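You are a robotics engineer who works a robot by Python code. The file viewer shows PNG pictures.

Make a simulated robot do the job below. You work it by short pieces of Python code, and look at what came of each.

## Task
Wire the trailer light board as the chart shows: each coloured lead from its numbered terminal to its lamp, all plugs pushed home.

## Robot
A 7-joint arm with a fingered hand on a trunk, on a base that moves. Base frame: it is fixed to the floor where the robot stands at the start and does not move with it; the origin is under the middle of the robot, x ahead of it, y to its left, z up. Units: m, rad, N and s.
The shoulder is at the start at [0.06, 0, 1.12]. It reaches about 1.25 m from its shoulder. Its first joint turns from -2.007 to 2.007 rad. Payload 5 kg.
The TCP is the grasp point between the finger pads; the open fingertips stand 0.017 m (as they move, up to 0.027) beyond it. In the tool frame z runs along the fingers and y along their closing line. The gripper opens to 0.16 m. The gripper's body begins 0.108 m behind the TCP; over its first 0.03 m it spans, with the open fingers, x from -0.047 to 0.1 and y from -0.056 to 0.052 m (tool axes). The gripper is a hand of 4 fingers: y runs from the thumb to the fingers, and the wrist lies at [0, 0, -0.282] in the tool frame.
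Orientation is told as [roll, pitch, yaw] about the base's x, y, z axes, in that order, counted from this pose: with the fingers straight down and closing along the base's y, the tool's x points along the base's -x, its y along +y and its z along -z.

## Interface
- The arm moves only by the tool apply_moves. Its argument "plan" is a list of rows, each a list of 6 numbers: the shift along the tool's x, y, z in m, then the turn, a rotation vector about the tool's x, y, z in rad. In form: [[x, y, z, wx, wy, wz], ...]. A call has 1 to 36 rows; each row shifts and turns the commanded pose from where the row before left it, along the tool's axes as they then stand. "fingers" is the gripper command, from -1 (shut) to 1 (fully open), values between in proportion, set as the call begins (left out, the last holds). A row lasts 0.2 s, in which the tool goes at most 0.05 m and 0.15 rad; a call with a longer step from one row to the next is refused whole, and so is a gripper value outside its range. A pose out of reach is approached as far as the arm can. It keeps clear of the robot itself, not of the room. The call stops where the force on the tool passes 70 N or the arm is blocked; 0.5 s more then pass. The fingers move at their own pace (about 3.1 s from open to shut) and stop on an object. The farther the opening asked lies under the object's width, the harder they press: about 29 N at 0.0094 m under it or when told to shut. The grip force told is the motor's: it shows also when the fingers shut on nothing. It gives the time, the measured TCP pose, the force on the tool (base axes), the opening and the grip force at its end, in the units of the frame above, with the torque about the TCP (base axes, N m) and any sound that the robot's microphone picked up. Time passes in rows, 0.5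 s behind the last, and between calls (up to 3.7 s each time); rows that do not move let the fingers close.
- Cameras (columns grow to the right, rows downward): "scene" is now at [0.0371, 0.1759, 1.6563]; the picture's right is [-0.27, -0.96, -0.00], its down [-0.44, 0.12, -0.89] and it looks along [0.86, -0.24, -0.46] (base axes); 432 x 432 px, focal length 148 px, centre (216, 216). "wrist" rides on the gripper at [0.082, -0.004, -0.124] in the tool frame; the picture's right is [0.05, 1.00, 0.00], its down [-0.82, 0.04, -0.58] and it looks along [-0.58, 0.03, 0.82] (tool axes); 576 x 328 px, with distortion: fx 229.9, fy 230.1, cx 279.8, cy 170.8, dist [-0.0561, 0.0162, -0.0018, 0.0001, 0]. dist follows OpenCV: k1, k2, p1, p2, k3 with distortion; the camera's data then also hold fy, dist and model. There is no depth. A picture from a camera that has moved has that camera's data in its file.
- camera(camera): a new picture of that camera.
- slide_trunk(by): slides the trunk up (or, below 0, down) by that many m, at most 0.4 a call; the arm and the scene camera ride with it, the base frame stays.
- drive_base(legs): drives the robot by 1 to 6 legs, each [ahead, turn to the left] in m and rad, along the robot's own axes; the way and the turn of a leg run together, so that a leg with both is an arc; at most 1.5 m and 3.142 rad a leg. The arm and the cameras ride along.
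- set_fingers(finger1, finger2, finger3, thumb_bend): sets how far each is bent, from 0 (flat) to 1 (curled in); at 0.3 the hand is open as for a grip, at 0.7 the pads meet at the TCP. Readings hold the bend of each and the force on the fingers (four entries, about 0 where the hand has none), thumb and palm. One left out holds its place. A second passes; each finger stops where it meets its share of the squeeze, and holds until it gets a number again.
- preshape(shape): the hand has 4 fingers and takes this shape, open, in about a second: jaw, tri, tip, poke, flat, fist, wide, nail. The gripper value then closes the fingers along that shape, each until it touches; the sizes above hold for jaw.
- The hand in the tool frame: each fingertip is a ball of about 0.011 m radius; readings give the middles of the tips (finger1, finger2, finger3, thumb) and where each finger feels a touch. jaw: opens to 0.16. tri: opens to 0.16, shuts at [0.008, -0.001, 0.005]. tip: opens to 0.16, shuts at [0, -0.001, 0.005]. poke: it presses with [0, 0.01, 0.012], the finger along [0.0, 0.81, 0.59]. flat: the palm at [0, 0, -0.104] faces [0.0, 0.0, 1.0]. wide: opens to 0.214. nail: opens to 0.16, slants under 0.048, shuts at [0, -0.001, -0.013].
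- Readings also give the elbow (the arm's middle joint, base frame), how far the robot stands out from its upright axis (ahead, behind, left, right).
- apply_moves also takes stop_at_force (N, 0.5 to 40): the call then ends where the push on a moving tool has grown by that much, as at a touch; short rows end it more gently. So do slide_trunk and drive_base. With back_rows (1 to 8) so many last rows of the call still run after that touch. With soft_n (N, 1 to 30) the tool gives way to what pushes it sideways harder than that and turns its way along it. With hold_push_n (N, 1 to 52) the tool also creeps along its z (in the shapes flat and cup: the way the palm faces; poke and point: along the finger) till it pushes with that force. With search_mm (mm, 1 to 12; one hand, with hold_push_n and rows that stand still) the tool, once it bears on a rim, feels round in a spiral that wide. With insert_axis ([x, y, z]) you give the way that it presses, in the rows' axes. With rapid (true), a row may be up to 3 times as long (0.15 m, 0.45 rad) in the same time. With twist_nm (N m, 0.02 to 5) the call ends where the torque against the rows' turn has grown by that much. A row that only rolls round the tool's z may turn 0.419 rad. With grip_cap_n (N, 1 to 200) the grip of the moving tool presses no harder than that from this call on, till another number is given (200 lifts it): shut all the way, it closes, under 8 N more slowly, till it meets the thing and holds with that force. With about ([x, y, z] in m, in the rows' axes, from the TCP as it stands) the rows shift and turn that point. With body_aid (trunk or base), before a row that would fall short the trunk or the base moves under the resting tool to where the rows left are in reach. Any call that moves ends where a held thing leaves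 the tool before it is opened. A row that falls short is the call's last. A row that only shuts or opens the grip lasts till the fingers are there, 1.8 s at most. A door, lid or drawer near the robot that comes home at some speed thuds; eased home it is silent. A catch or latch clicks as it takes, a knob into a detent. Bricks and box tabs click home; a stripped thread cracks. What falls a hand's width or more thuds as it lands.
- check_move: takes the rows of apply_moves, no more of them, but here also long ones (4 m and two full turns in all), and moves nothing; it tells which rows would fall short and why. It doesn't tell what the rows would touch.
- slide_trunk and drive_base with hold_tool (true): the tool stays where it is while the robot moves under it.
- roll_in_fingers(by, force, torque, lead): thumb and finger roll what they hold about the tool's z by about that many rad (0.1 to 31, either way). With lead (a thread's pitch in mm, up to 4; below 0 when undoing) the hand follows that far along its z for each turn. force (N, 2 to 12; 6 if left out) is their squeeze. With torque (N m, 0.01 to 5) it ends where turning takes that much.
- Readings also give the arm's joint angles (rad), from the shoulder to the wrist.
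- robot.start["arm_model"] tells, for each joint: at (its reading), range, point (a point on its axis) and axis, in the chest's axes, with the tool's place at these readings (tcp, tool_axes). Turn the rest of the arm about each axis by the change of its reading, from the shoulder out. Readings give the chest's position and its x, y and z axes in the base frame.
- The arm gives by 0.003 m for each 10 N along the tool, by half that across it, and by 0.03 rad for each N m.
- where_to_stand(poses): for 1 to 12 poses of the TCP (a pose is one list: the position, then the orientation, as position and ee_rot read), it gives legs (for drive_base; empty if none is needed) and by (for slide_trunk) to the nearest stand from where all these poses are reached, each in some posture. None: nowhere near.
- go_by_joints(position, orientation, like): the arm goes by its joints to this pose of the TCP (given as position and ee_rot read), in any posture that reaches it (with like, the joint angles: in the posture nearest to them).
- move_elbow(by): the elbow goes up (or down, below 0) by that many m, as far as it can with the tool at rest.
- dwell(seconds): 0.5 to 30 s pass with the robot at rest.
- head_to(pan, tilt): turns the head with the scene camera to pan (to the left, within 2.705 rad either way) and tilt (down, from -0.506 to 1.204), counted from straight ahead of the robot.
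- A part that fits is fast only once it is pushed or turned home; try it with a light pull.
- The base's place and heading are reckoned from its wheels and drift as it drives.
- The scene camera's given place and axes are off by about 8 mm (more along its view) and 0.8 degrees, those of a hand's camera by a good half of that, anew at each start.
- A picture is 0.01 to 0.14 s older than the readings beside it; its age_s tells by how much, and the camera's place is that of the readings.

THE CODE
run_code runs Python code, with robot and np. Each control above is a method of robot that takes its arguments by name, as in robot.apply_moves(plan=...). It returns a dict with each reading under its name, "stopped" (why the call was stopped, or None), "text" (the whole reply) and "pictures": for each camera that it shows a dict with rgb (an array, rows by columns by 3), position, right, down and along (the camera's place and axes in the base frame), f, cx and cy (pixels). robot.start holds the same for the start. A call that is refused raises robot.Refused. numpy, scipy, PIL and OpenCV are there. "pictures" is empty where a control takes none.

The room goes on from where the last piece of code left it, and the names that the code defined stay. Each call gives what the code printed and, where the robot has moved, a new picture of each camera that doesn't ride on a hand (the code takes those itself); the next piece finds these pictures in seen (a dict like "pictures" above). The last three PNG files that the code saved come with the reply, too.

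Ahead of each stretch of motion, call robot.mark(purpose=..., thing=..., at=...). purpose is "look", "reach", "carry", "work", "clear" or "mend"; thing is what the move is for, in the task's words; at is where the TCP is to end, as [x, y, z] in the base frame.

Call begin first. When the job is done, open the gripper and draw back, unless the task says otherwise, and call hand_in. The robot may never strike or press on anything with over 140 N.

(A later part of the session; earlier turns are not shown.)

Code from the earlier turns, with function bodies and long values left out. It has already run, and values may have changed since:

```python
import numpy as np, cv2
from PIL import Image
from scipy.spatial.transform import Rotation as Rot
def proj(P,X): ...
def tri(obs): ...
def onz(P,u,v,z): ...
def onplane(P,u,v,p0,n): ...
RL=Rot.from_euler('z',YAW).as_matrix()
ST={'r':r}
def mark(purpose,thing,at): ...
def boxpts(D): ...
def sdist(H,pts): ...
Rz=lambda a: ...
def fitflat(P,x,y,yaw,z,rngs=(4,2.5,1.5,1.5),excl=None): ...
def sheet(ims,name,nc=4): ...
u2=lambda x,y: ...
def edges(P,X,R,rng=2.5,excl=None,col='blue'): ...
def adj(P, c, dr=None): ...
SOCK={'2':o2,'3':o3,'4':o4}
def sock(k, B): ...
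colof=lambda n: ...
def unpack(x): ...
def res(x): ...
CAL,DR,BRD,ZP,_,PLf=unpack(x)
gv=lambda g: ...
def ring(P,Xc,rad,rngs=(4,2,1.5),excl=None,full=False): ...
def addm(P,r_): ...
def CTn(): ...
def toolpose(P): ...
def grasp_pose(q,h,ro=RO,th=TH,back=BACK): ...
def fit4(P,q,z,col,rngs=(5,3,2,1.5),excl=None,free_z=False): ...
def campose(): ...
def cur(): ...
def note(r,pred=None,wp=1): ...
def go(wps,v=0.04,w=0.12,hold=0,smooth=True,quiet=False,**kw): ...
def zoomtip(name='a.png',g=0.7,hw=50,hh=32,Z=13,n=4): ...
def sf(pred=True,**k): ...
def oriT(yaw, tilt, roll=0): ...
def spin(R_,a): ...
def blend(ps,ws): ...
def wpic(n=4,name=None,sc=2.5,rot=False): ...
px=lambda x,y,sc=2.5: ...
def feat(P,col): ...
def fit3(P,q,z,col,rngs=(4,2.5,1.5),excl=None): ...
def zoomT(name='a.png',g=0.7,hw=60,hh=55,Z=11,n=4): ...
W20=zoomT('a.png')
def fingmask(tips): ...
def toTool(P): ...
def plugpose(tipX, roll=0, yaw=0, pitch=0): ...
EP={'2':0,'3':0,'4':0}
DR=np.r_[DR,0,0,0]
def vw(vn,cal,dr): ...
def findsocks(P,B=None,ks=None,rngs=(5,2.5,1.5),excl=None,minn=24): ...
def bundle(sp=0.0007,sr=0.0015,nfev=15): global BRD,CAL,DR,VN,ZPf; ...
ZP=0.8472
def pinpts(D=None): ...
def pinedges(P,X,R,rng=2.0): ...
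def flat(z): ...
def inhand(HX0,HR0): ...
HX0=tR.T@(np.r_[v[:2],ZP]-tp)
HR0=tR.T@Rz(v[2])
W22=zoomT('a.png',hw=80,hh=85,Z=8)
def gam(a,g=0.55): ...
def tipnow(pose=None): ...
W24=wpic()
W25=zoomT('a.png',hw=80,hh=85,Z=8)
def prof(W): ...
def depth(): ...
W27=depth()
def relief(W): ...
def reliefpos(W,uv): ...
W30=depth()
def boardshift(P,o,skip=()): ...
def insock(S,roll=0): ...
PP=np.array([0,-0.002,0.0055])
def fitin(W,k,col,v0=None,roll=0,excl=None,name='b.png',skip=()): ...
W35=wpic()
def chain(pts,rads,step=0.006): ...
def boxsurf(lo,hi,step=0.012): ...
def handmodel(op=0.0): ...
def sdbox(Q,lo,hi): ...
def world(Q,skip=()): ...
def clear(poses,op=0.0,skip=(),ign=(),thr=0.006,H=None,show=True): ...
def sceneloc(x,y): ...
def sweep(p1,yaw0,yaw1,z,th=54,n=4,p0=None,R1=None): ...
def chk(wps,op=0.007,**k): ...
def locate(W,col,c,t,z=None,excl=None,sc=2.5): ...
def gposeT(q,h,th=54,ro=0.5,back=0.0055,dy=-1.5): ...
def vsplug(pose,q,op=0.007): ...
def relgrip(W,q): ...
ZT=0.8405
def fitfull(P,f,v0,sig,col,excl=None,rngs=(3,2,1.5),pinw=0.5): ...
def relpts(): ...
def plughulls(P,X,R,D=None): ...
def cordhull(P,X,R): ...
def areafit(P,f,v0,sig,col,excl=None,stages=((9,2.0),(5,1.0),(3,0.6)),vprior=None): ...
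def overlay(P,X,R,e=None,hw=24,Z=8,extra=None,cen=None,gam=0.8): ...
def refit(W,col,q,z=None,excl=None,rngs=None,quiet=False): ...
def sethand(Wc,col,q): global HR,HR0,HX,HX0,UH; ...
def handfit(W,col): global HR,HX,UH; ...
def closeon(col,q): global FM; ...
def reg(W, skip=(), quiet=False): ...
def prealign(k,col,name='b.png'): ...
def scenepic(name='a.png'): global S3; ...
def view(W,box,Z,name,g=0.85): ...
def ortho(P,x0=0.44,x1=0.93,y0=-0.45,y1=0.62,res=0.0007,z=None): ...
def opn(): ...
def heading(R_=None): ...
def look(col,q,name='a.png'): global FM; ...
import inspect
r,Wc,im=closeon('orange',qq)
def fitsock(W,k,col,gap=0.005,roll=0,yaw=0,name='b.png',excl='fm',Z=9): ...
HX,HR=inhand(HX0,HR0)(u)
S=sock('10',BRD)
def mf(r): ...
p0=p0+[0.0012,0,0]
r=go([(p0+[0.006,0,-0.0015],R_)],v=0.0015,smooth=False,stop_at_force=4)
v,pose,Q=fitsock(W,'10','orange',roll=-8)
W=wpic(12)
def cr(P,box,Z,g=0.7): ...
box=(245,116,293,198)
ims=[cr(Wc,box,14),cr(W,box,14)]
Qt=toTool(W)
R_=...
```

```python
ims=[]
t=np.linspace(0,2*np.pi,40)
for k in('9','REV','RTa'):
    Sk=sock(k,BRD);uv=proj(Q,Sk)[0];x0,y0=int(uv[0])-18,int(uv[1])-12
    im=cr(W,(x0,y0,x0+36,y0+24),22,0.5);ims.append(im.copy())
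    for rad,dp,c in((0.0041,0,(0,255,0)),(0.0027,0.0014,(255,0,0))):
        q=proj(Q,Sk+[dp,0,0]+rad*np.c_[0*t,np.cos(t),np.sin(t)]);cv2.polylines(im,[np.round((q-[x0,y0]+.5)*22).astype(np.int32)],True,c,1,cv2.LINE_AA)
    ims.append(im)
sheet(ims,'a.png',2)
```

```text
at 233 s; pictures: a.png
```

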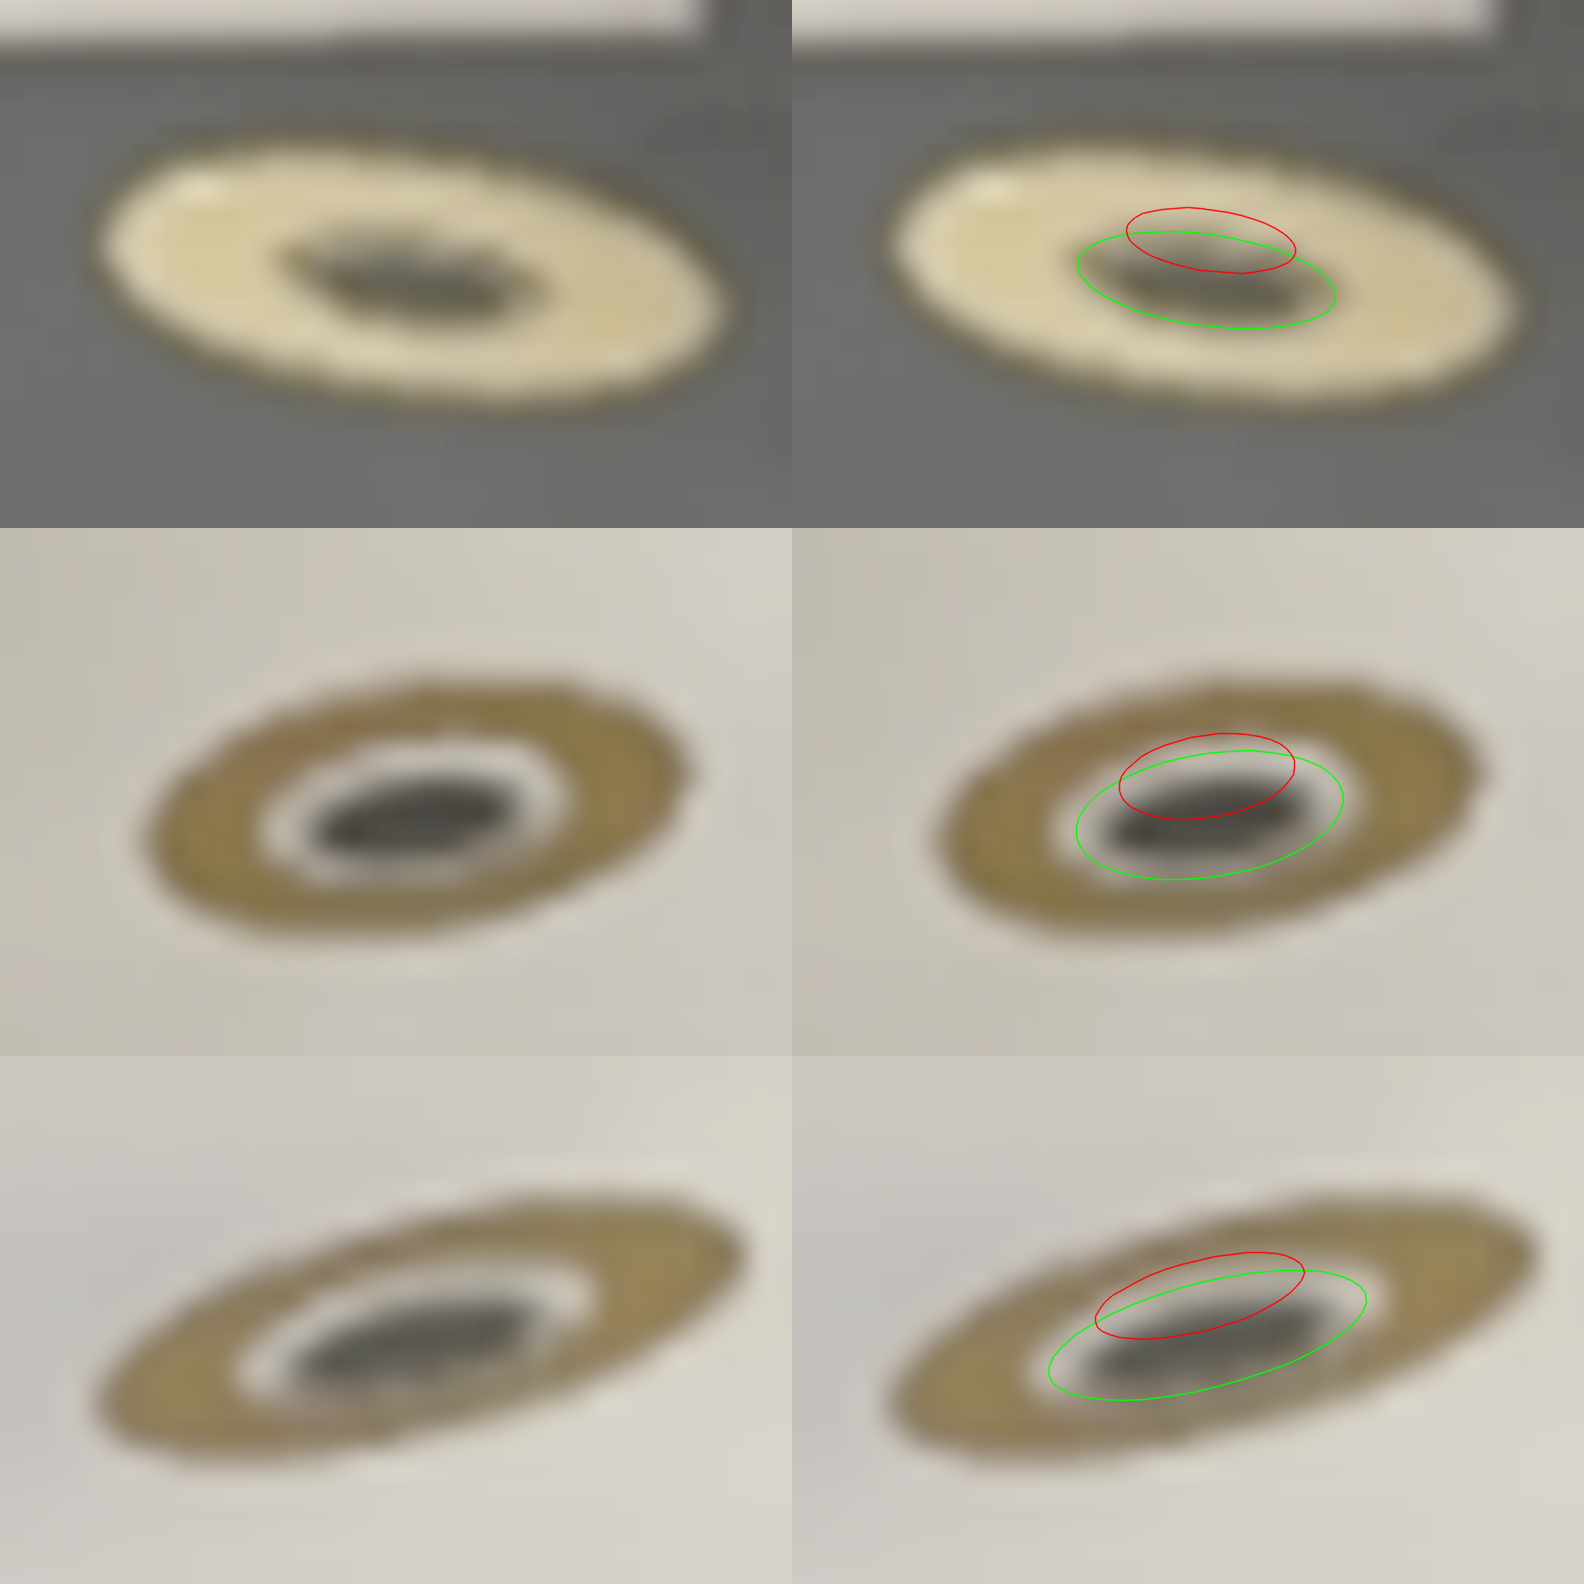

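```python
ST['est']=pose;p0,R_=cur()
go([(p0+[-0.002,0.0003,0],R_),(p0+[-0.002,0.0005,0.0027],R_)],v=0.003,smooth=False,quiet=True)
r=go([(p0+[0.006,0.0005,0.0027],R_)],v=0.001,smooth=False,stop_at_force=3)
FM=fingmask(r['fingertips']);W=wpic();v,pose,Q=fitsock(W,'10','orange',roll=-15)
```

```text
t 235.9 p [ 0.8568 -0.1522  0.9069] F [-1.2  0.1 -0.3] gap 0.141 grip 3.7 ff [0.0, 3.7, 0.1, 0.0, 3.6, 0.1] q [0.37, 0.667, 0.098, 1.986, -0.733, -0.367, 2.094] stop stopped in row 6: the force on the tool changed by as much as was asked; the commanded pose now lies on the row's line, as far along as the tool got ['touch: [-, [-0.0009, -0.0002, 0.0063], -, [-0.0021, -0.0135, 0.0096]]', "joints allow a turn about the tool's z of: [3.665, -6.283]", "stopped in row 6: the force on the tool changed by as much as was asked; the commanded pose now lies on the row's line, as far along as the tool got"]
  est [ 0.8567 -0.1518  0.9067] err [-0.0061  0.0005  0.0003] 0.0033
10 gap mm 7.4 yaw,pitch,roll [ 0.9  5.7 -8.9] [0.5 0.1] rms 0.21 dil 0.31 | pinch-socket mm [-26.2  -4.8   7.8] rings 8
at 236 s; pictures: scene, b.png
```

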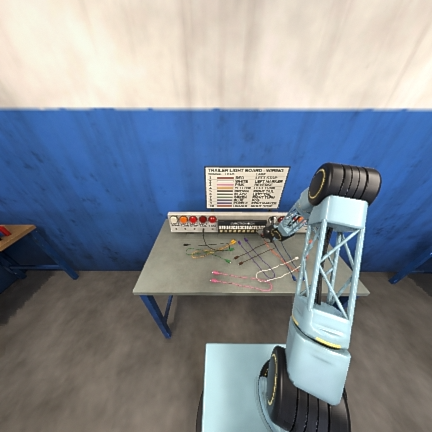

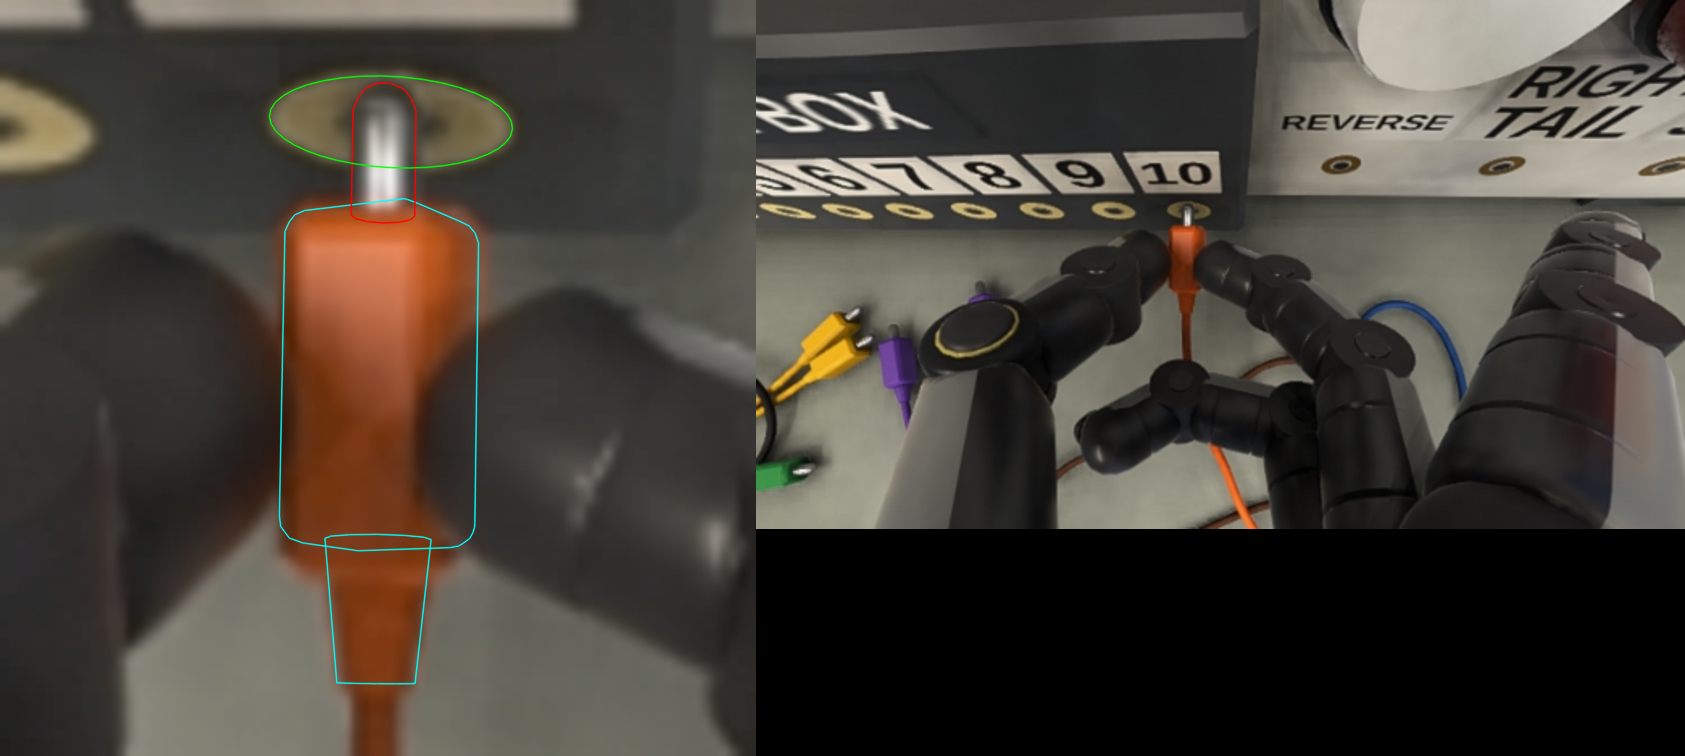

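```python
print({k:list(o) for k,o in SOCK.items()},EP,DR)
Pn=adj(W,CAL);on=findsocks(Pn)
for k in on:
    ob=[(vw(vn,CAL,DR),*SOCK[vn][k]) for vn in SOCK if k in SOCK[vn]]
    try:
        X1=tri(ob);X2=tri(ob+[(Pn,*on[k][0])])
        X1=X1[0] if isinstance(X1,tuple) else X1;X2=X2[0] if isinstance(X2,tuple) else X2
        print(k,len(ob),((X1-sock(k,BRD))*1000).round(1),((X2-sock(k,BRD))*1000).round(1),round(on[k][1]*1000,2))
    except Exception as e:print(k,e)
box=(245,116,293,198)
sheet([cr(P_,box,8,0.5) for P_ in(W20,W22,W24,W25,W27,W30,W35,W)],'a.png',4)
```

```text
{'2': ['RM', 'RTu', 'RS', 'RTa'], '3': ['LM', '4', '5', '6', '7', '8', '9', '10', 'REV', 'RTa', 'RS'], '4': ['LM', 'LTu', 'LS', 'LTa', 'FOG', '1', '2', '3', '4', '5', '6', '7', '8', '9', '10', 'REV', 'RTa', 'RS', 'RTu', 'RM'], '5': ['LTa', 'FOG'], '6': ['LTu', 'LS', 'LTa', 'FOG'], '8': ['LM', 'LTu', 'LS', 'LTa'], '9': ['LTu'], '10': ['LTu'], '11': ['LTu'], '13': ['LM', 'LTu'], '15': ['LM', 'LTu'], '17': ['LM'], '21': ['LTu', 'LS', 'LTa', 'FOG', '1', '2']} {'2': 0, '3': 0, '4': 0, '5': 1, '6': 1, '7': 1, '8': 1, '9': 1, '10': 1, '11': 1, '13': 1} [-0.0001  0.001  -0.0022  0.002  -0.0002  0.0004]
4 2 [ 1.7  0.9 -0.7] [-1.   0.1  1.4] 10.63
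5 2 [ 1.4  0.7 -0.3] [-0.9  0.2  1.1] 9.91
6 2 [ 1.5  0.6 -0.4] [-0.9  0.3  1.1] 9.84
7 2 [ 1.1  0.5 -0.2] [-1.   0.4  1.1] 9.68
8 2 [ 1.1  0.4 -0.3] [-1.   0.5  1. ] 9.59
9 2 [ 1.5  0.3 -0.5] [-1.1  0.6  1.1] 9.62
10 2 [ 1.4  0.2 -0.5] [-1.   0.7  1. ] 9.66
REV 2 [ 1.8  0.3 -0.7] [-1.2  1.3  1.1] 8.05
RTa 3 [ 1.2  0.4 -0.7] [ 0.1  0.7 -0.3] 8.04
at 236 s; pictures: a.png
```

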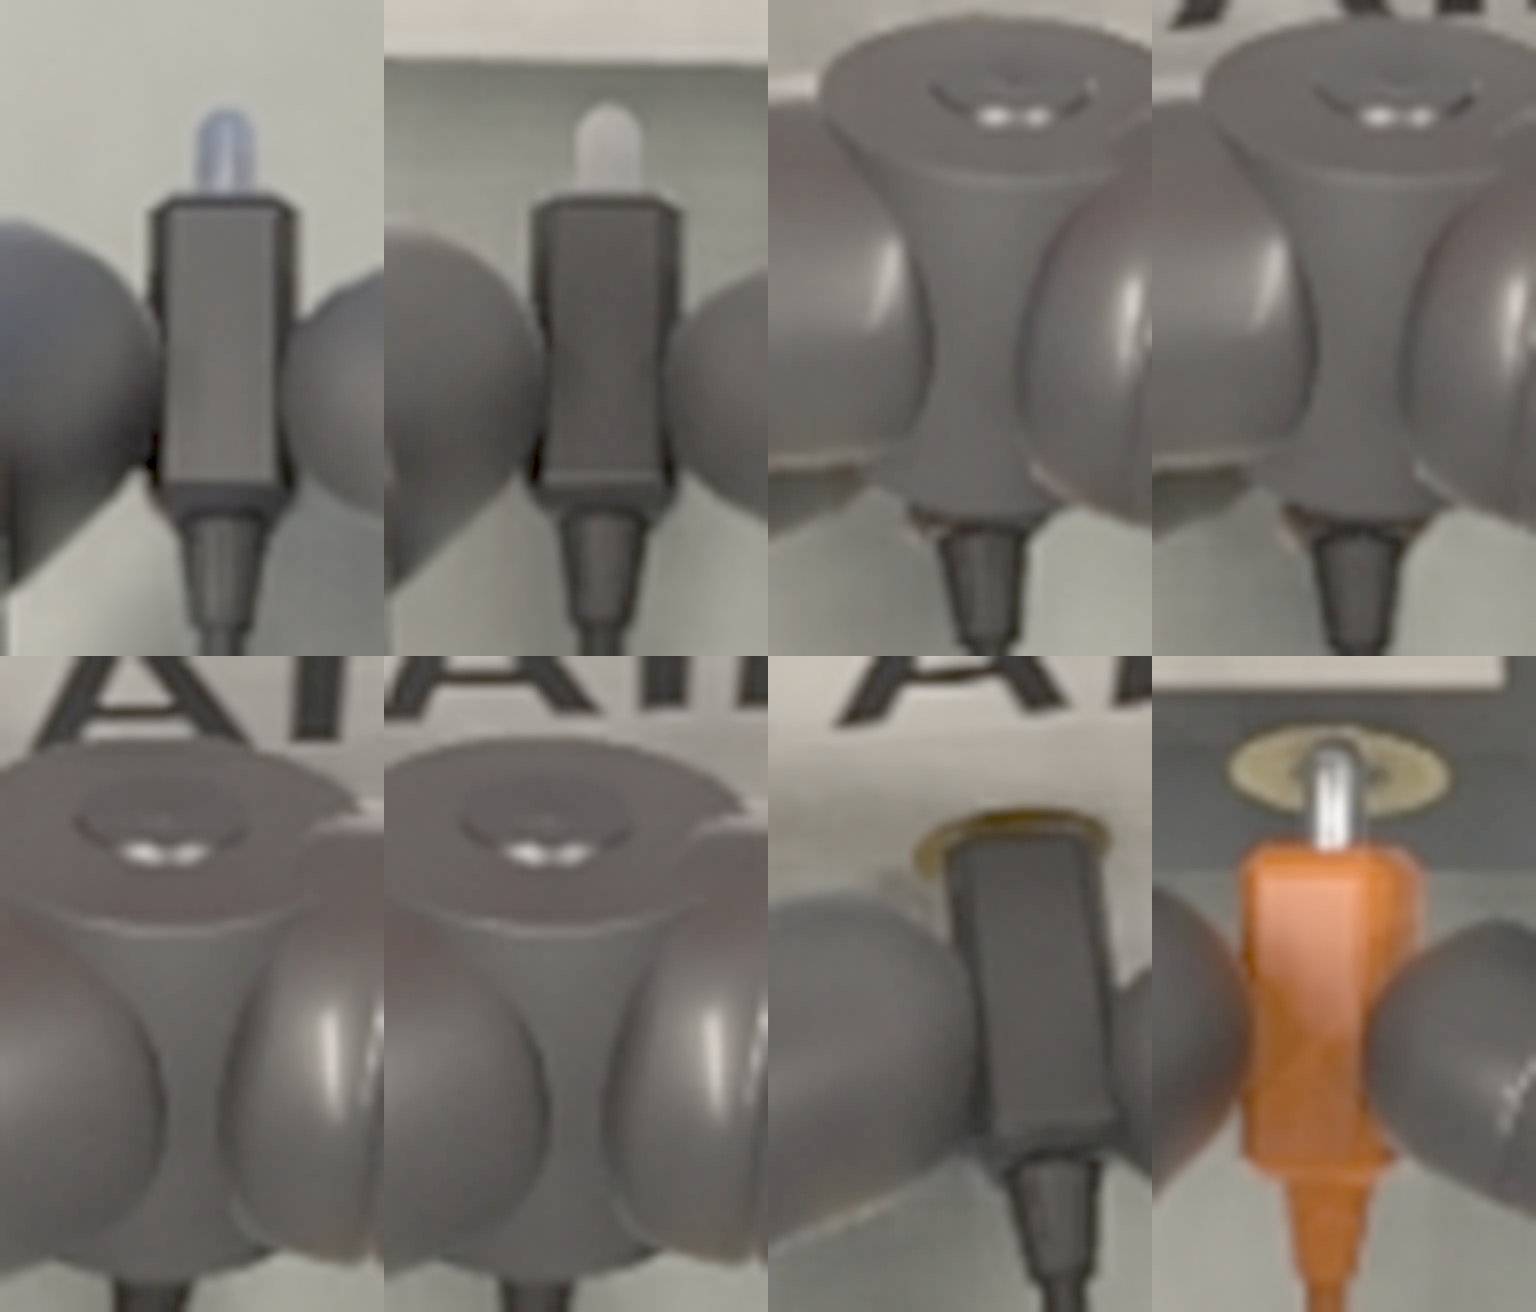

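```python
W=wpic(12);Q,pose,o=reg(W,skip=('10',))
im=W['rgb'].astype(float);uv=proj(Q,S)[0];print(uv)
for y_ in range(120,143):print(y_,im[y_,265:269].mean(0).round(),end=' | ')
def tipon(Q,S,u,v):
    # silhouette top of the pin's round tip -> its centre on the plane 2.5 mm before the face
    sc_=230/np.linalg.norm(S-Q['position']);c=onplane(Q,u,v+0.0025*sc_,S-[0.0025,0,0],np.array([1.,0,0]));return (c-S)*1000
for y_ in(124.5,125,125.5,126):print(y_,tipon(Q,S,267,y_).round(1))
for th in(36,39,42,46):
    R_=oriT(0,th);p_=S+[-0.016,-0.004,0.0055]-R_@PP;print(th);clear([(p_,R_)],0.0,thr=0.02)
    S_=sock('RS',BRD);p_=S_+[-0.018,-0.004,0.0055]-R_@PP;clear([(p_,R_)],0.0,thr=0.02)
print('tilt now',np.degrees(np.arccos(-pose[1][2,2])))
```

```text
reg ['4', '5', '6', '7', '8', '9', 'REV', 'RTa', 'RS'] res 1.08 shift mm [ 0.9 -1.  -0.3]
[267.8555 130.3202]
120 [43. 38. 33.] | 121 [31. 28. 26.] | 122 [32. 30. 29.] | 123 [30. 28. 24.] | 124 [38. 33. 25.] | 125 [74. 67. 55.] | 126 [56. 50. 38.] | 127 [52. 48. 39.] | 128 [80. 76. 70.] | 129 [84. 80. 75.] | 130 [110. 106. 100.] | 131 [134. 130. 123.] | 132 [154. 149. 142.] | 133 [172. 168. 161.] | 134 [188. 185. 179.] | 135 [194. 192. 188.] | 136 [196. 194. 192.] | 137 [191. 188. 185.] | 138 [189. 177. 172.] | 139 [194. 158. 146.] | 140 [160.  88.  61.] | 141 [171.  67.  23.] | 142 [202.  83.  30.] | 124.5 [-2.5 -0.8 10.3]
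125 [-2.5 -0.7  9.5]
125.5 [-2.5 -0.6  8.6]
126 [-2.5 -0.5  7.7]
36
clearance mm {'f1/board': (14.6, 0), 'f1/lamp': (6.9, 0), 'f2/box': (3.4, 0), 'th/box': (1.5, 0)}
clearance mm {'f1/board': (-5.6, 0), 'f1/lamp': (-8.7, 0), 'f2/board': (5.3, 0), 'f2/lamp': (14.7, 0), 'th/board': (3.4, 0), 'th/lamp': (13.3, 0), 'palm/lamp': (13.2, 0), 'cam/board': (19.3, 0)}
39
clearance mm {'f1/board': (16.4, 0), 'f1/lamp': (8.3, 0), 'f2/box': (3.0, 0), 'th/box': (1.2, 0)}
clearance mm {'f1/board': (-3.7, 0), 'f1/lamp': (-5.6, 0), 'f2/board': (4.9, 0), 'f2/lamp': (17.9, 0), 'th/board': (3.1, 0), 'th/lamp': (16.4, 0), 'palm/lamp': (19.2, 0)}
42
clearance mm {'f1/board': (18.3, 0), 'f1/lamp': (9.8, 0), 'f2/box': (2.7, 0), 'th/box': (0.9, 0)}
clearance mm {'f1/board': (-1.9, 0), 'f1/lamp': (-2.1, 0), 'f2/board': (4.6, 0), 'th/board': (2.8, 0), 'th/lamp': (19.2, 0)}
46
clearance mm {'f1/lamp': (11.9, 0), 'f2/box': (2.3, 0), 'th/box': (0.6, 0)}
clearance mm {'f1/board': (0.7, 0), 'f1/lamp': (2.8, 0), 'f2/board': (4.2, 0), 'th/board': (2.5, 0)}
tilt now 47.153589195027465
at 236 s; pictures: none, as the robot has not moved
```

```python
def turn(pose,axis,deg,about=None,shift=(0,0,0)):
    p_,R_=pose;c=p_+R_@PP if about is None else np.array(about);D_=Rot.from_euler(axis,deg,degrees=True).as_matrix()
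    return c+D_@(p_-c)+np.array(shift),D_@R_
ST['est']=pose
a1=turn(pose,'y',2,shift=(-0.0025,0,0));a2=turn(pose,'y',8,shift=(-0.002,0.0,-0.004))
go([a1,a2],v=0.004,w=0.05,smooth=False,quiet=True)
r=go([(a2[0]+[0.011,0,0],a2[1])],v=0.001,smooth=False,stop_at_force=3)
FM=fingmask(r['fingertips']);W=wpic();v,pose,Q=fitsock(W,'10','orange',roll=-22)
```

```text
t 238.7 p [ 0.8602 -0.1526  0.9028] F [-0.7 -0.2 -1.1] gap 0.1372 grip 0.0 ff [0.0, 0.0, 0.0, 0.1, 0.0, 0.1] q [0.555, 0.693, 0.354, 1.906, -0.949, -0.086, 2.234] stop stopped in row 6: the held thing left the tool; the commanded pose is now the measured one ["joints allow a turn about the tool's z of: [3.84, -6.283]", 'stopped in row 6: the held thing left the tool; the commanded pose is now the measured one']
  est [ 0.8604 -0.1528  0.9029] err [-0.0068 -0.0001  0.    ] 0.0062
10 gap mm 2.9 yaw,pitch,roll [  0.7  13.2 -13.4] [-0.9  0. ] rms 0.57 dil -0.69 | pinch-socket mm [-23.9  -5.2   3.8] rings 3
at 239 s; pictures: scene, b.png
```

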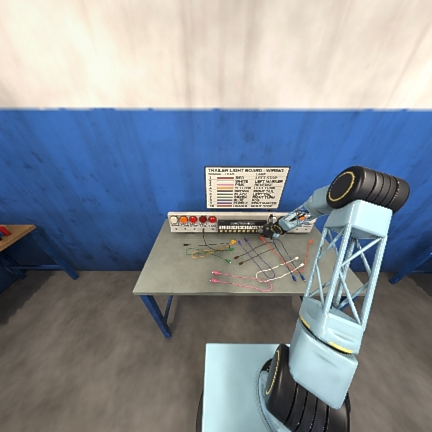

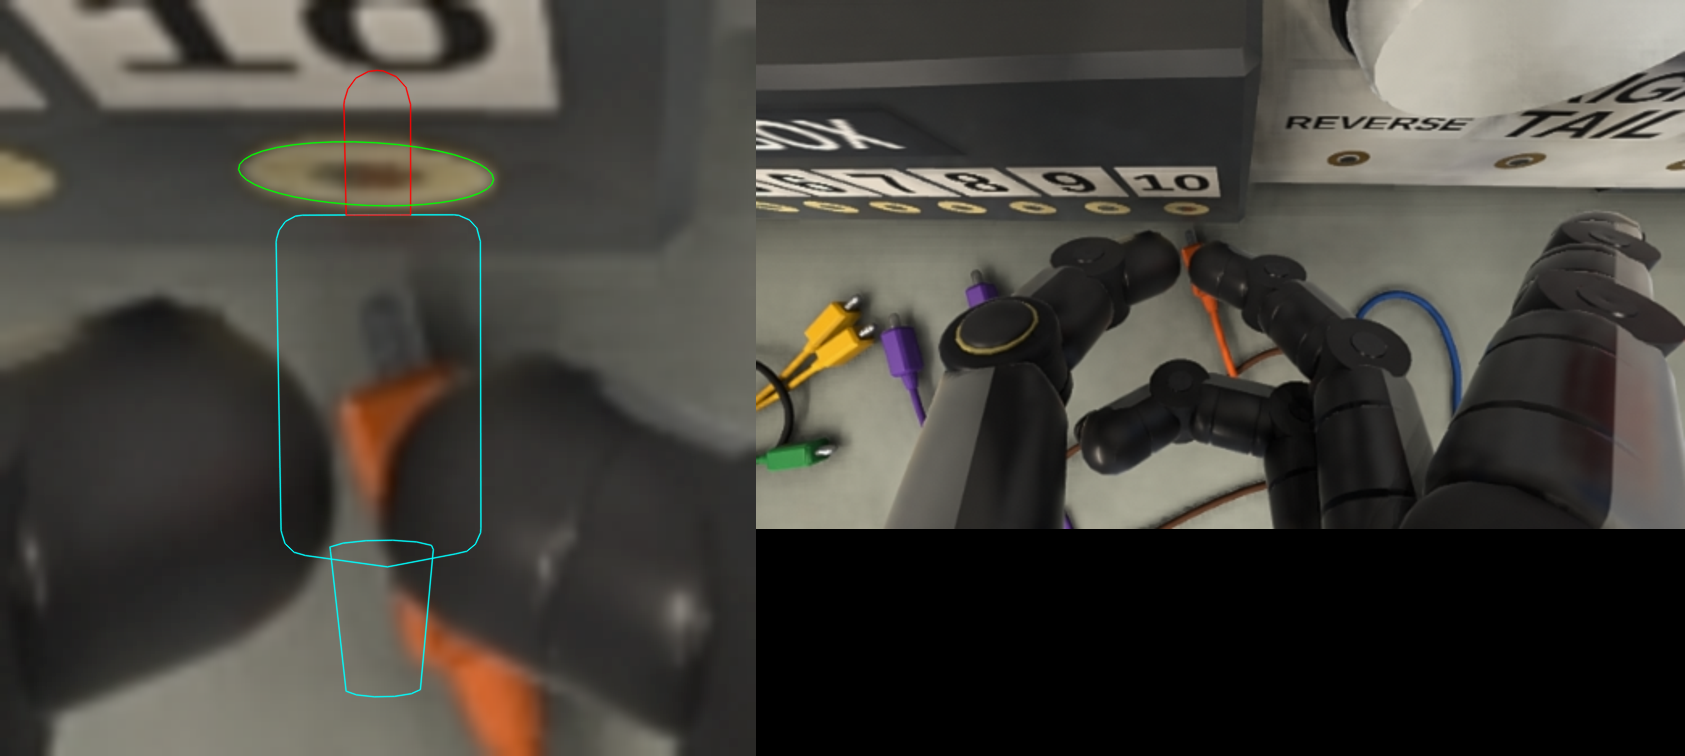

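```python
ST['est']=blend([pose,cur()],[1,1])
mark('mend','orange plug',(0.855,-0.153,0.857))
r=opn();print(r['fingertips'])
FM=fingmask(r['fingertips']);W=wpic(6,'a.png')
Pn=adj(W,CAL);print(onz(Pn,276,160,ZP))
```

```text
[[0.03, 0.1279, -0.0176], [0.0001, 0.0219, 0.006], [-0.0307, -0.0257, -0.0525], [-0.0006, -0.0264, 0.0039]]
[ 0.8725 -0.1483  0.8472]
at 240 s; pictures: scene, a.png
```

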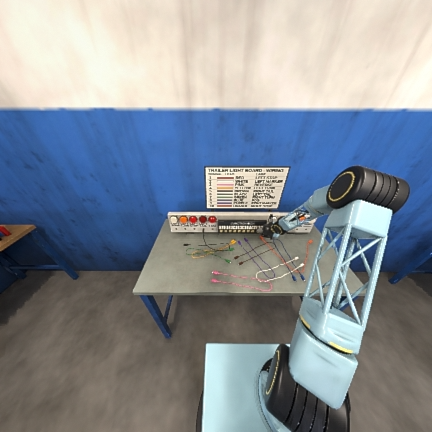

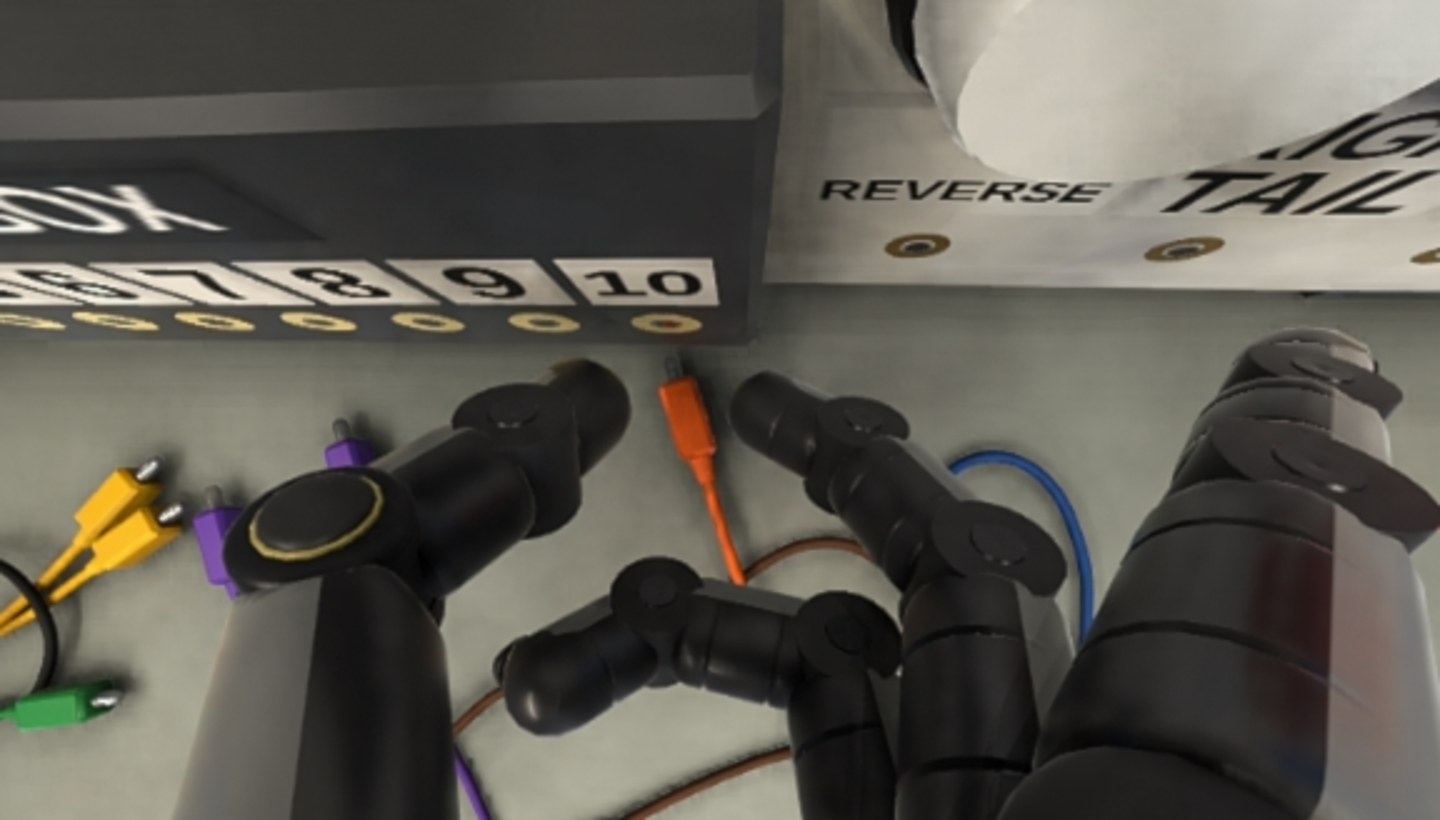

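```python
q,im=locate(W,'orange',(688,420),(672,360),excl=FM)
sheet([im],'a.png')
for dy in(-1.5,-4,-6):
    g_=gposeT(q,0,th=52,ro=-2,back=0.0065,dy=dy);print(dy,end=' ');clear([g_],0.008,thr=0.015)
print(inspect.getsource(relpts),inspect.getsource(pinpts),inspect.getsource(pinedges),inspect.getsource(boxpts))
```

```text
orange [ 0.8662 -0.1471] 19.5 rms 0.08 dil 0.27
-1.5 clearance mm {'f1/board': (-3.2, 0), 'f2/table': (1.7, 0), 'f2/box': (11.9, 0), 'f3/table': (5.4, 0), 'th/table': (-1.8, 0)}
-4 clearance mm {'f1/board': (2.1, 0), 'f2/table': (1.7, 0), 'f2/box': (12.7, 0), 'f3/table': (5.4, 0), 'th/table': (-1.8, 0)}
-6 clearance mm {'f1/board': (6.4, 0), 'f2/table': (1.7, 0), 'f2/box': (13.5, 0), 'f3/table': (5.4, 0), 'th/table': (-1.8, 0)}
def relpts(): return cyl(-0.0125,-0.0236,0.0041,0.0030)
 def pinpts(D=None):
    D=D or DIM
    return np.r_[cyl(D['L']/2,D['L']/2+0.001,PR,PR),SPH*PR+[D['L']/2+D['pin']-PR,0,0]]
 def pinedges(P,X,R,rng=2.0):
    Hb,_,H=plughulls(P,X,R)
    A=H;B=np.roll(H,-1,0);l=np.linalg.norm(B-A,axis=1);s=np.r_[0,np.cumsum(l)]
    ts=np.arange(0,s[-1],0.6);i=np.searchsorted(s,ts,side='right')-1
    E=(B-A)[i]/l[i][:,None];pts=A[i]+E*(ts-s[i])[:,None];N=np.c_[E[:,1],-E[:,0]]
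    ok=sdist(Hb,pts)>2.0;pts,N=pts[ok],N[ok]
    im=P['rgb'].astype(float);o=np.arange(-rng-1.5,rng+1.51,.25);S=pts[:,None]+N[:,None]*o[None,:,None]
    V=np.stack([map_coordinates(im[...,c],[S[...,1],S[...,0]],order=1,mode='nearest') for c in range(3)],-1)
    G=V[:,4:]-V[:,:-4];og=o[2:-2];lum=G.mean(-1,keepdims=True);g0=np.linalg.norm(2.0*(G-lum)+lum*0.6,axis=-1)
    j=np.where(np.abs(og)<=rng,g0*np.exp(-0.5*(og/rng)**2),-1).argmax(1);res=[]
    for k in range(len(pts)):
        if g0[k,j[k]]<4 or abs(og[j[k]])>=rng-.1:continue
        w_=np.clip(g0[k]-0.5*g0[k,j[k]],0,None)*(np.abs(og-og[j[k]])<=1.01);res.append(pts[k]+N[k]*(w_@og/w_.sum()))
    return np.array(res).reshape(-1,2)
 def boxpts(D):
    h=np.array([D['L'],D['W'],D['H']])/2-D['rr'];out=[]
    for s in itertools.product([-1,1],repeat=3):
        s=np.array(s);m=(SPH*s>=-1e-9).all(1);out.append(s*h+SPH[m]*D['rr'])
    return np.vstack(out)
at 240 s; pictures: a.png
```

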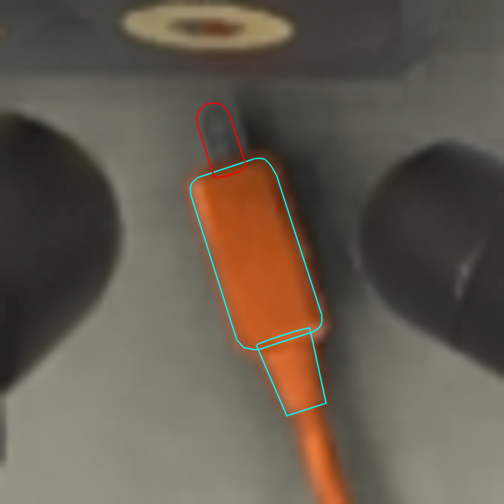

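```python
def gp(q,h,th=52,ro=1.5,back=0.006,dy=-2,left=0.0012):
    p_,R_=gposeT(q,h,th,ro,back,dy);return p_+left*np.array([-np.sin(q[2]),np.cos(q[2]),0]),R_
def touch(q,**k):
    go([gp(q,0.004,**k)],v=0.012,quiet=True)
    r=go([gp(q,-0.005,**k)],v=0.001,smooth=False,stop_at_force=2.5,quiet=True)
    p_,R_=cur();print('touch' if r['stopped'] else 'NO TOUCH',round(((p_+R_@PP)[2]-ZT)*1000,1),r['finger forces'],r.get('touch'))
    r=go([(p_+[0,0,0.0005],R_)],smooth=False,quiet=True);print('  after',r['finger forces'],r.get('touch'),(np.array(r['force'])@RL).round(1))
    return r
K=dict(dy=-5.5)
wps=[(cur()[0]+[-0.006,0,-0.003],oriT(3,43)),gp(q,0.02,**K),gp(q,0.004,**K)]
chk(wps,0.008,v=0.012,w=0.08)
```

```text
9 rows every row is in reach
clearance mm {'f1/board': (4.7, 6), 'f1/lamp': (18.1, 2), 'f2/table': (4.4, 8), 'f2/box': (8.8, 6), 'f3/table': (9.8, 8), 'th/table': (3.8, 8), 'th/box': (10.1, 0)}
at 240 s; pictures: scene
```

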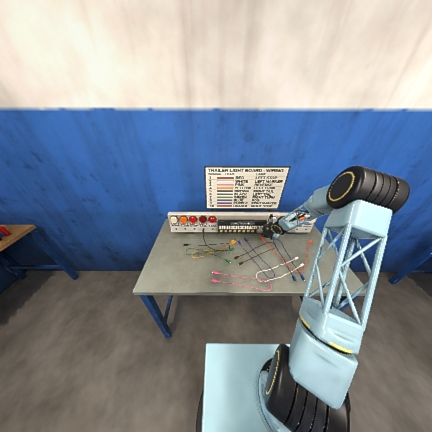

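```python
go(wps[:2],v=0.012,w=0.08,quiet=True)
W,q=look('orange',q)
r=touch(q,**K)
W,qq=look('orange',q)
```

```text
orange [ 0.8643 -0.1472] 18.6 rms 0.09 dil 0.47
pinch: ahead, left, above table mm [-5.5  1.8 33.3] hand yaw -4.8
touch 13.3 [0.0, 0.0, 0.1, 0.0, 0.0, 0.0] None
  after [0.1, 0.0, 0.0, 0.1, 0.0, 0.0] None [0.4 0.6 1.8]
orange [ 0.8657 -0.1462] 18.4 rms 0.1 dil 0.6
pinch: ahead, left, above table mm [-6.9  0.9 12.5] hand yaw -5.1
at 245 s; pictures: scene, a.png
```

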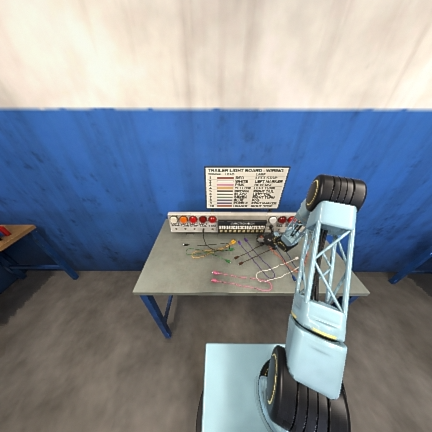

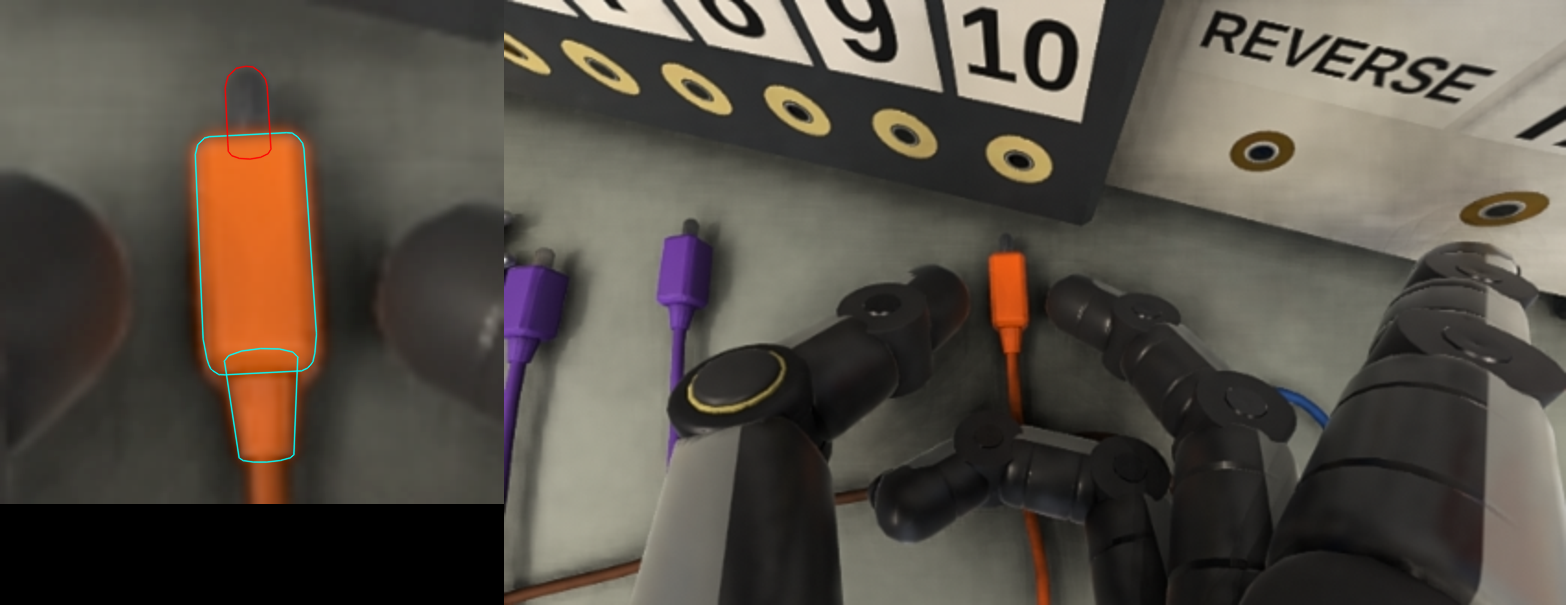

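```python
r,Wc,im=closeon('orange',qq)
print(HX*1000)
box=(249,116,297,198);sheet([cr(W20,box,10,0.6),cr(W,box,10,0.6),cr(Wc,box,10,0.6)],'a.png')
```

```text
t 246.3 p [ 0.8537 -0.1508  0.8582] F [-0.1  0.5  2.8] gap 0.1312 grip 7.2 ff [0.1, 7.0, 0.0, 0.1, 7.7, 0.1] q [0.389, 0.785, 0.045, 1.97, -0.88, -0.6, 1.958] stop None ['mean force: [0.07, 0.44, 2.12]', 'touch: [-, [-0.0008, 0.0097, 0.0067], -, [-0.0018, -0.0033, 0.0065]]']
   [[0.03, 0.1279, -0.0176], [0.0006, 0.0182, 0.0073], [-0.0307, -0.0257, -0.0525], [-0.0004, -0.013, 0.0033]] [0.0, 0.66, 1.0, 0.7]
pinch: ahead, left, above table mm [-7.1  4.4 12.9] hand yaw -4.5
orange [ 0.8671 -0.1494] 17.8 rms 0.14 dil 0.33
[-0.3753  2.0139 15.413 ]
at 246 s; pictures: scene, a.png
```

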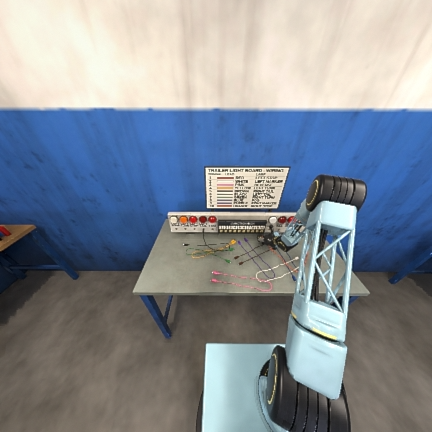

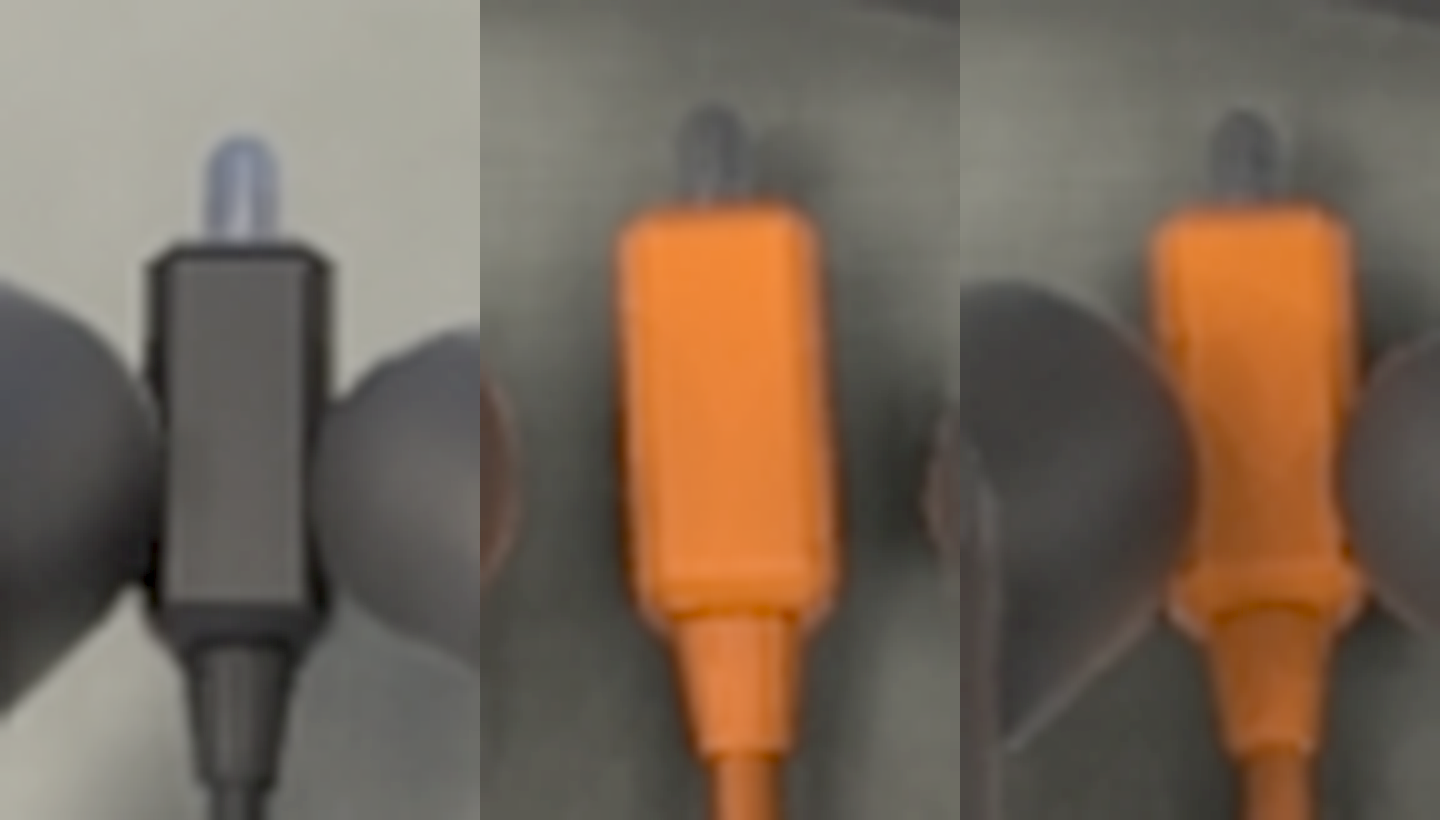

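```python
S=sock('10',BRD);pre=plugpose(S-[0.014,0,0]);p0,R_=cur()
mark('carry','orange plug to terminal 10',pre[0])
wps=[(p0+[-0.006,-0.001,0.005],R_),(p0+[-0.018,-0.003,0.022],oriT(5,52,1)),pre]
chk(wps,0.0,v=0.01,w=0.06)
r=go(wps,v=0.01,w=0.06)
FM=fingmask(r['fingertips']);W=prealign('10','orange')
sheet([cr(Wc,box,10,0.6),cr(wpic(8),box,10,0.6)],'a.png');print(r['fingertips'])
```

```text
9 rows every row is in reach
clearance mm {'f1/board': (10.4, 0), 'f2/table': (2.3, 0), 'f2/box': (18.5, 0), 'f3/table': (7.4, 0), 'th/table': (1.4, 0)}
t 248.5 p [ 0.8372 -0.1421  0.9046] F [ 0.8 -0.7 -0.3] gap 0.1263 grip 8.3 ff [0.0, 8.0, 0.0, 0.0, 8.0, 0.0] q [0.169, 0.656, -0.08, 2.1, -0.333, -0.545, 1.826] stop None ['touch: [-, [-0.0025, 0.0141, 0.0075], -, [0.0003, 0.0014, 0.0055]]', "joints allow a turn about the tool's z of: [3.491, -5.585]"]
  est [ 0.8381 -0.1423  0.9047] err [-0.0009  0.0005 -0.0004] 0.0021
in hand: slide,side mm [-0.8 -2.9] yaw,pitch,roll [ 9.  -5.5  0.9] rms 0.12 dil 0.41
reg ['5', '6', '7', '8', '9', '10', 'REV', 'RTa', 'RS'] res 0.1 shift mm [ 0.5 -1.5  0.8]
tip-socket mm [-13.9   1.5  -3.5] yaw,pitch [ 9.  -5.4]
[[0.03, 0.1279, -0.0176], [-0.0004, 0.0225, 0.0082], [-0.0307, -0.0248, -0.0528], [0.0002, -0.0091, 0.0017]]
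at 249 s; pictures: scene, b.png, a.png
```

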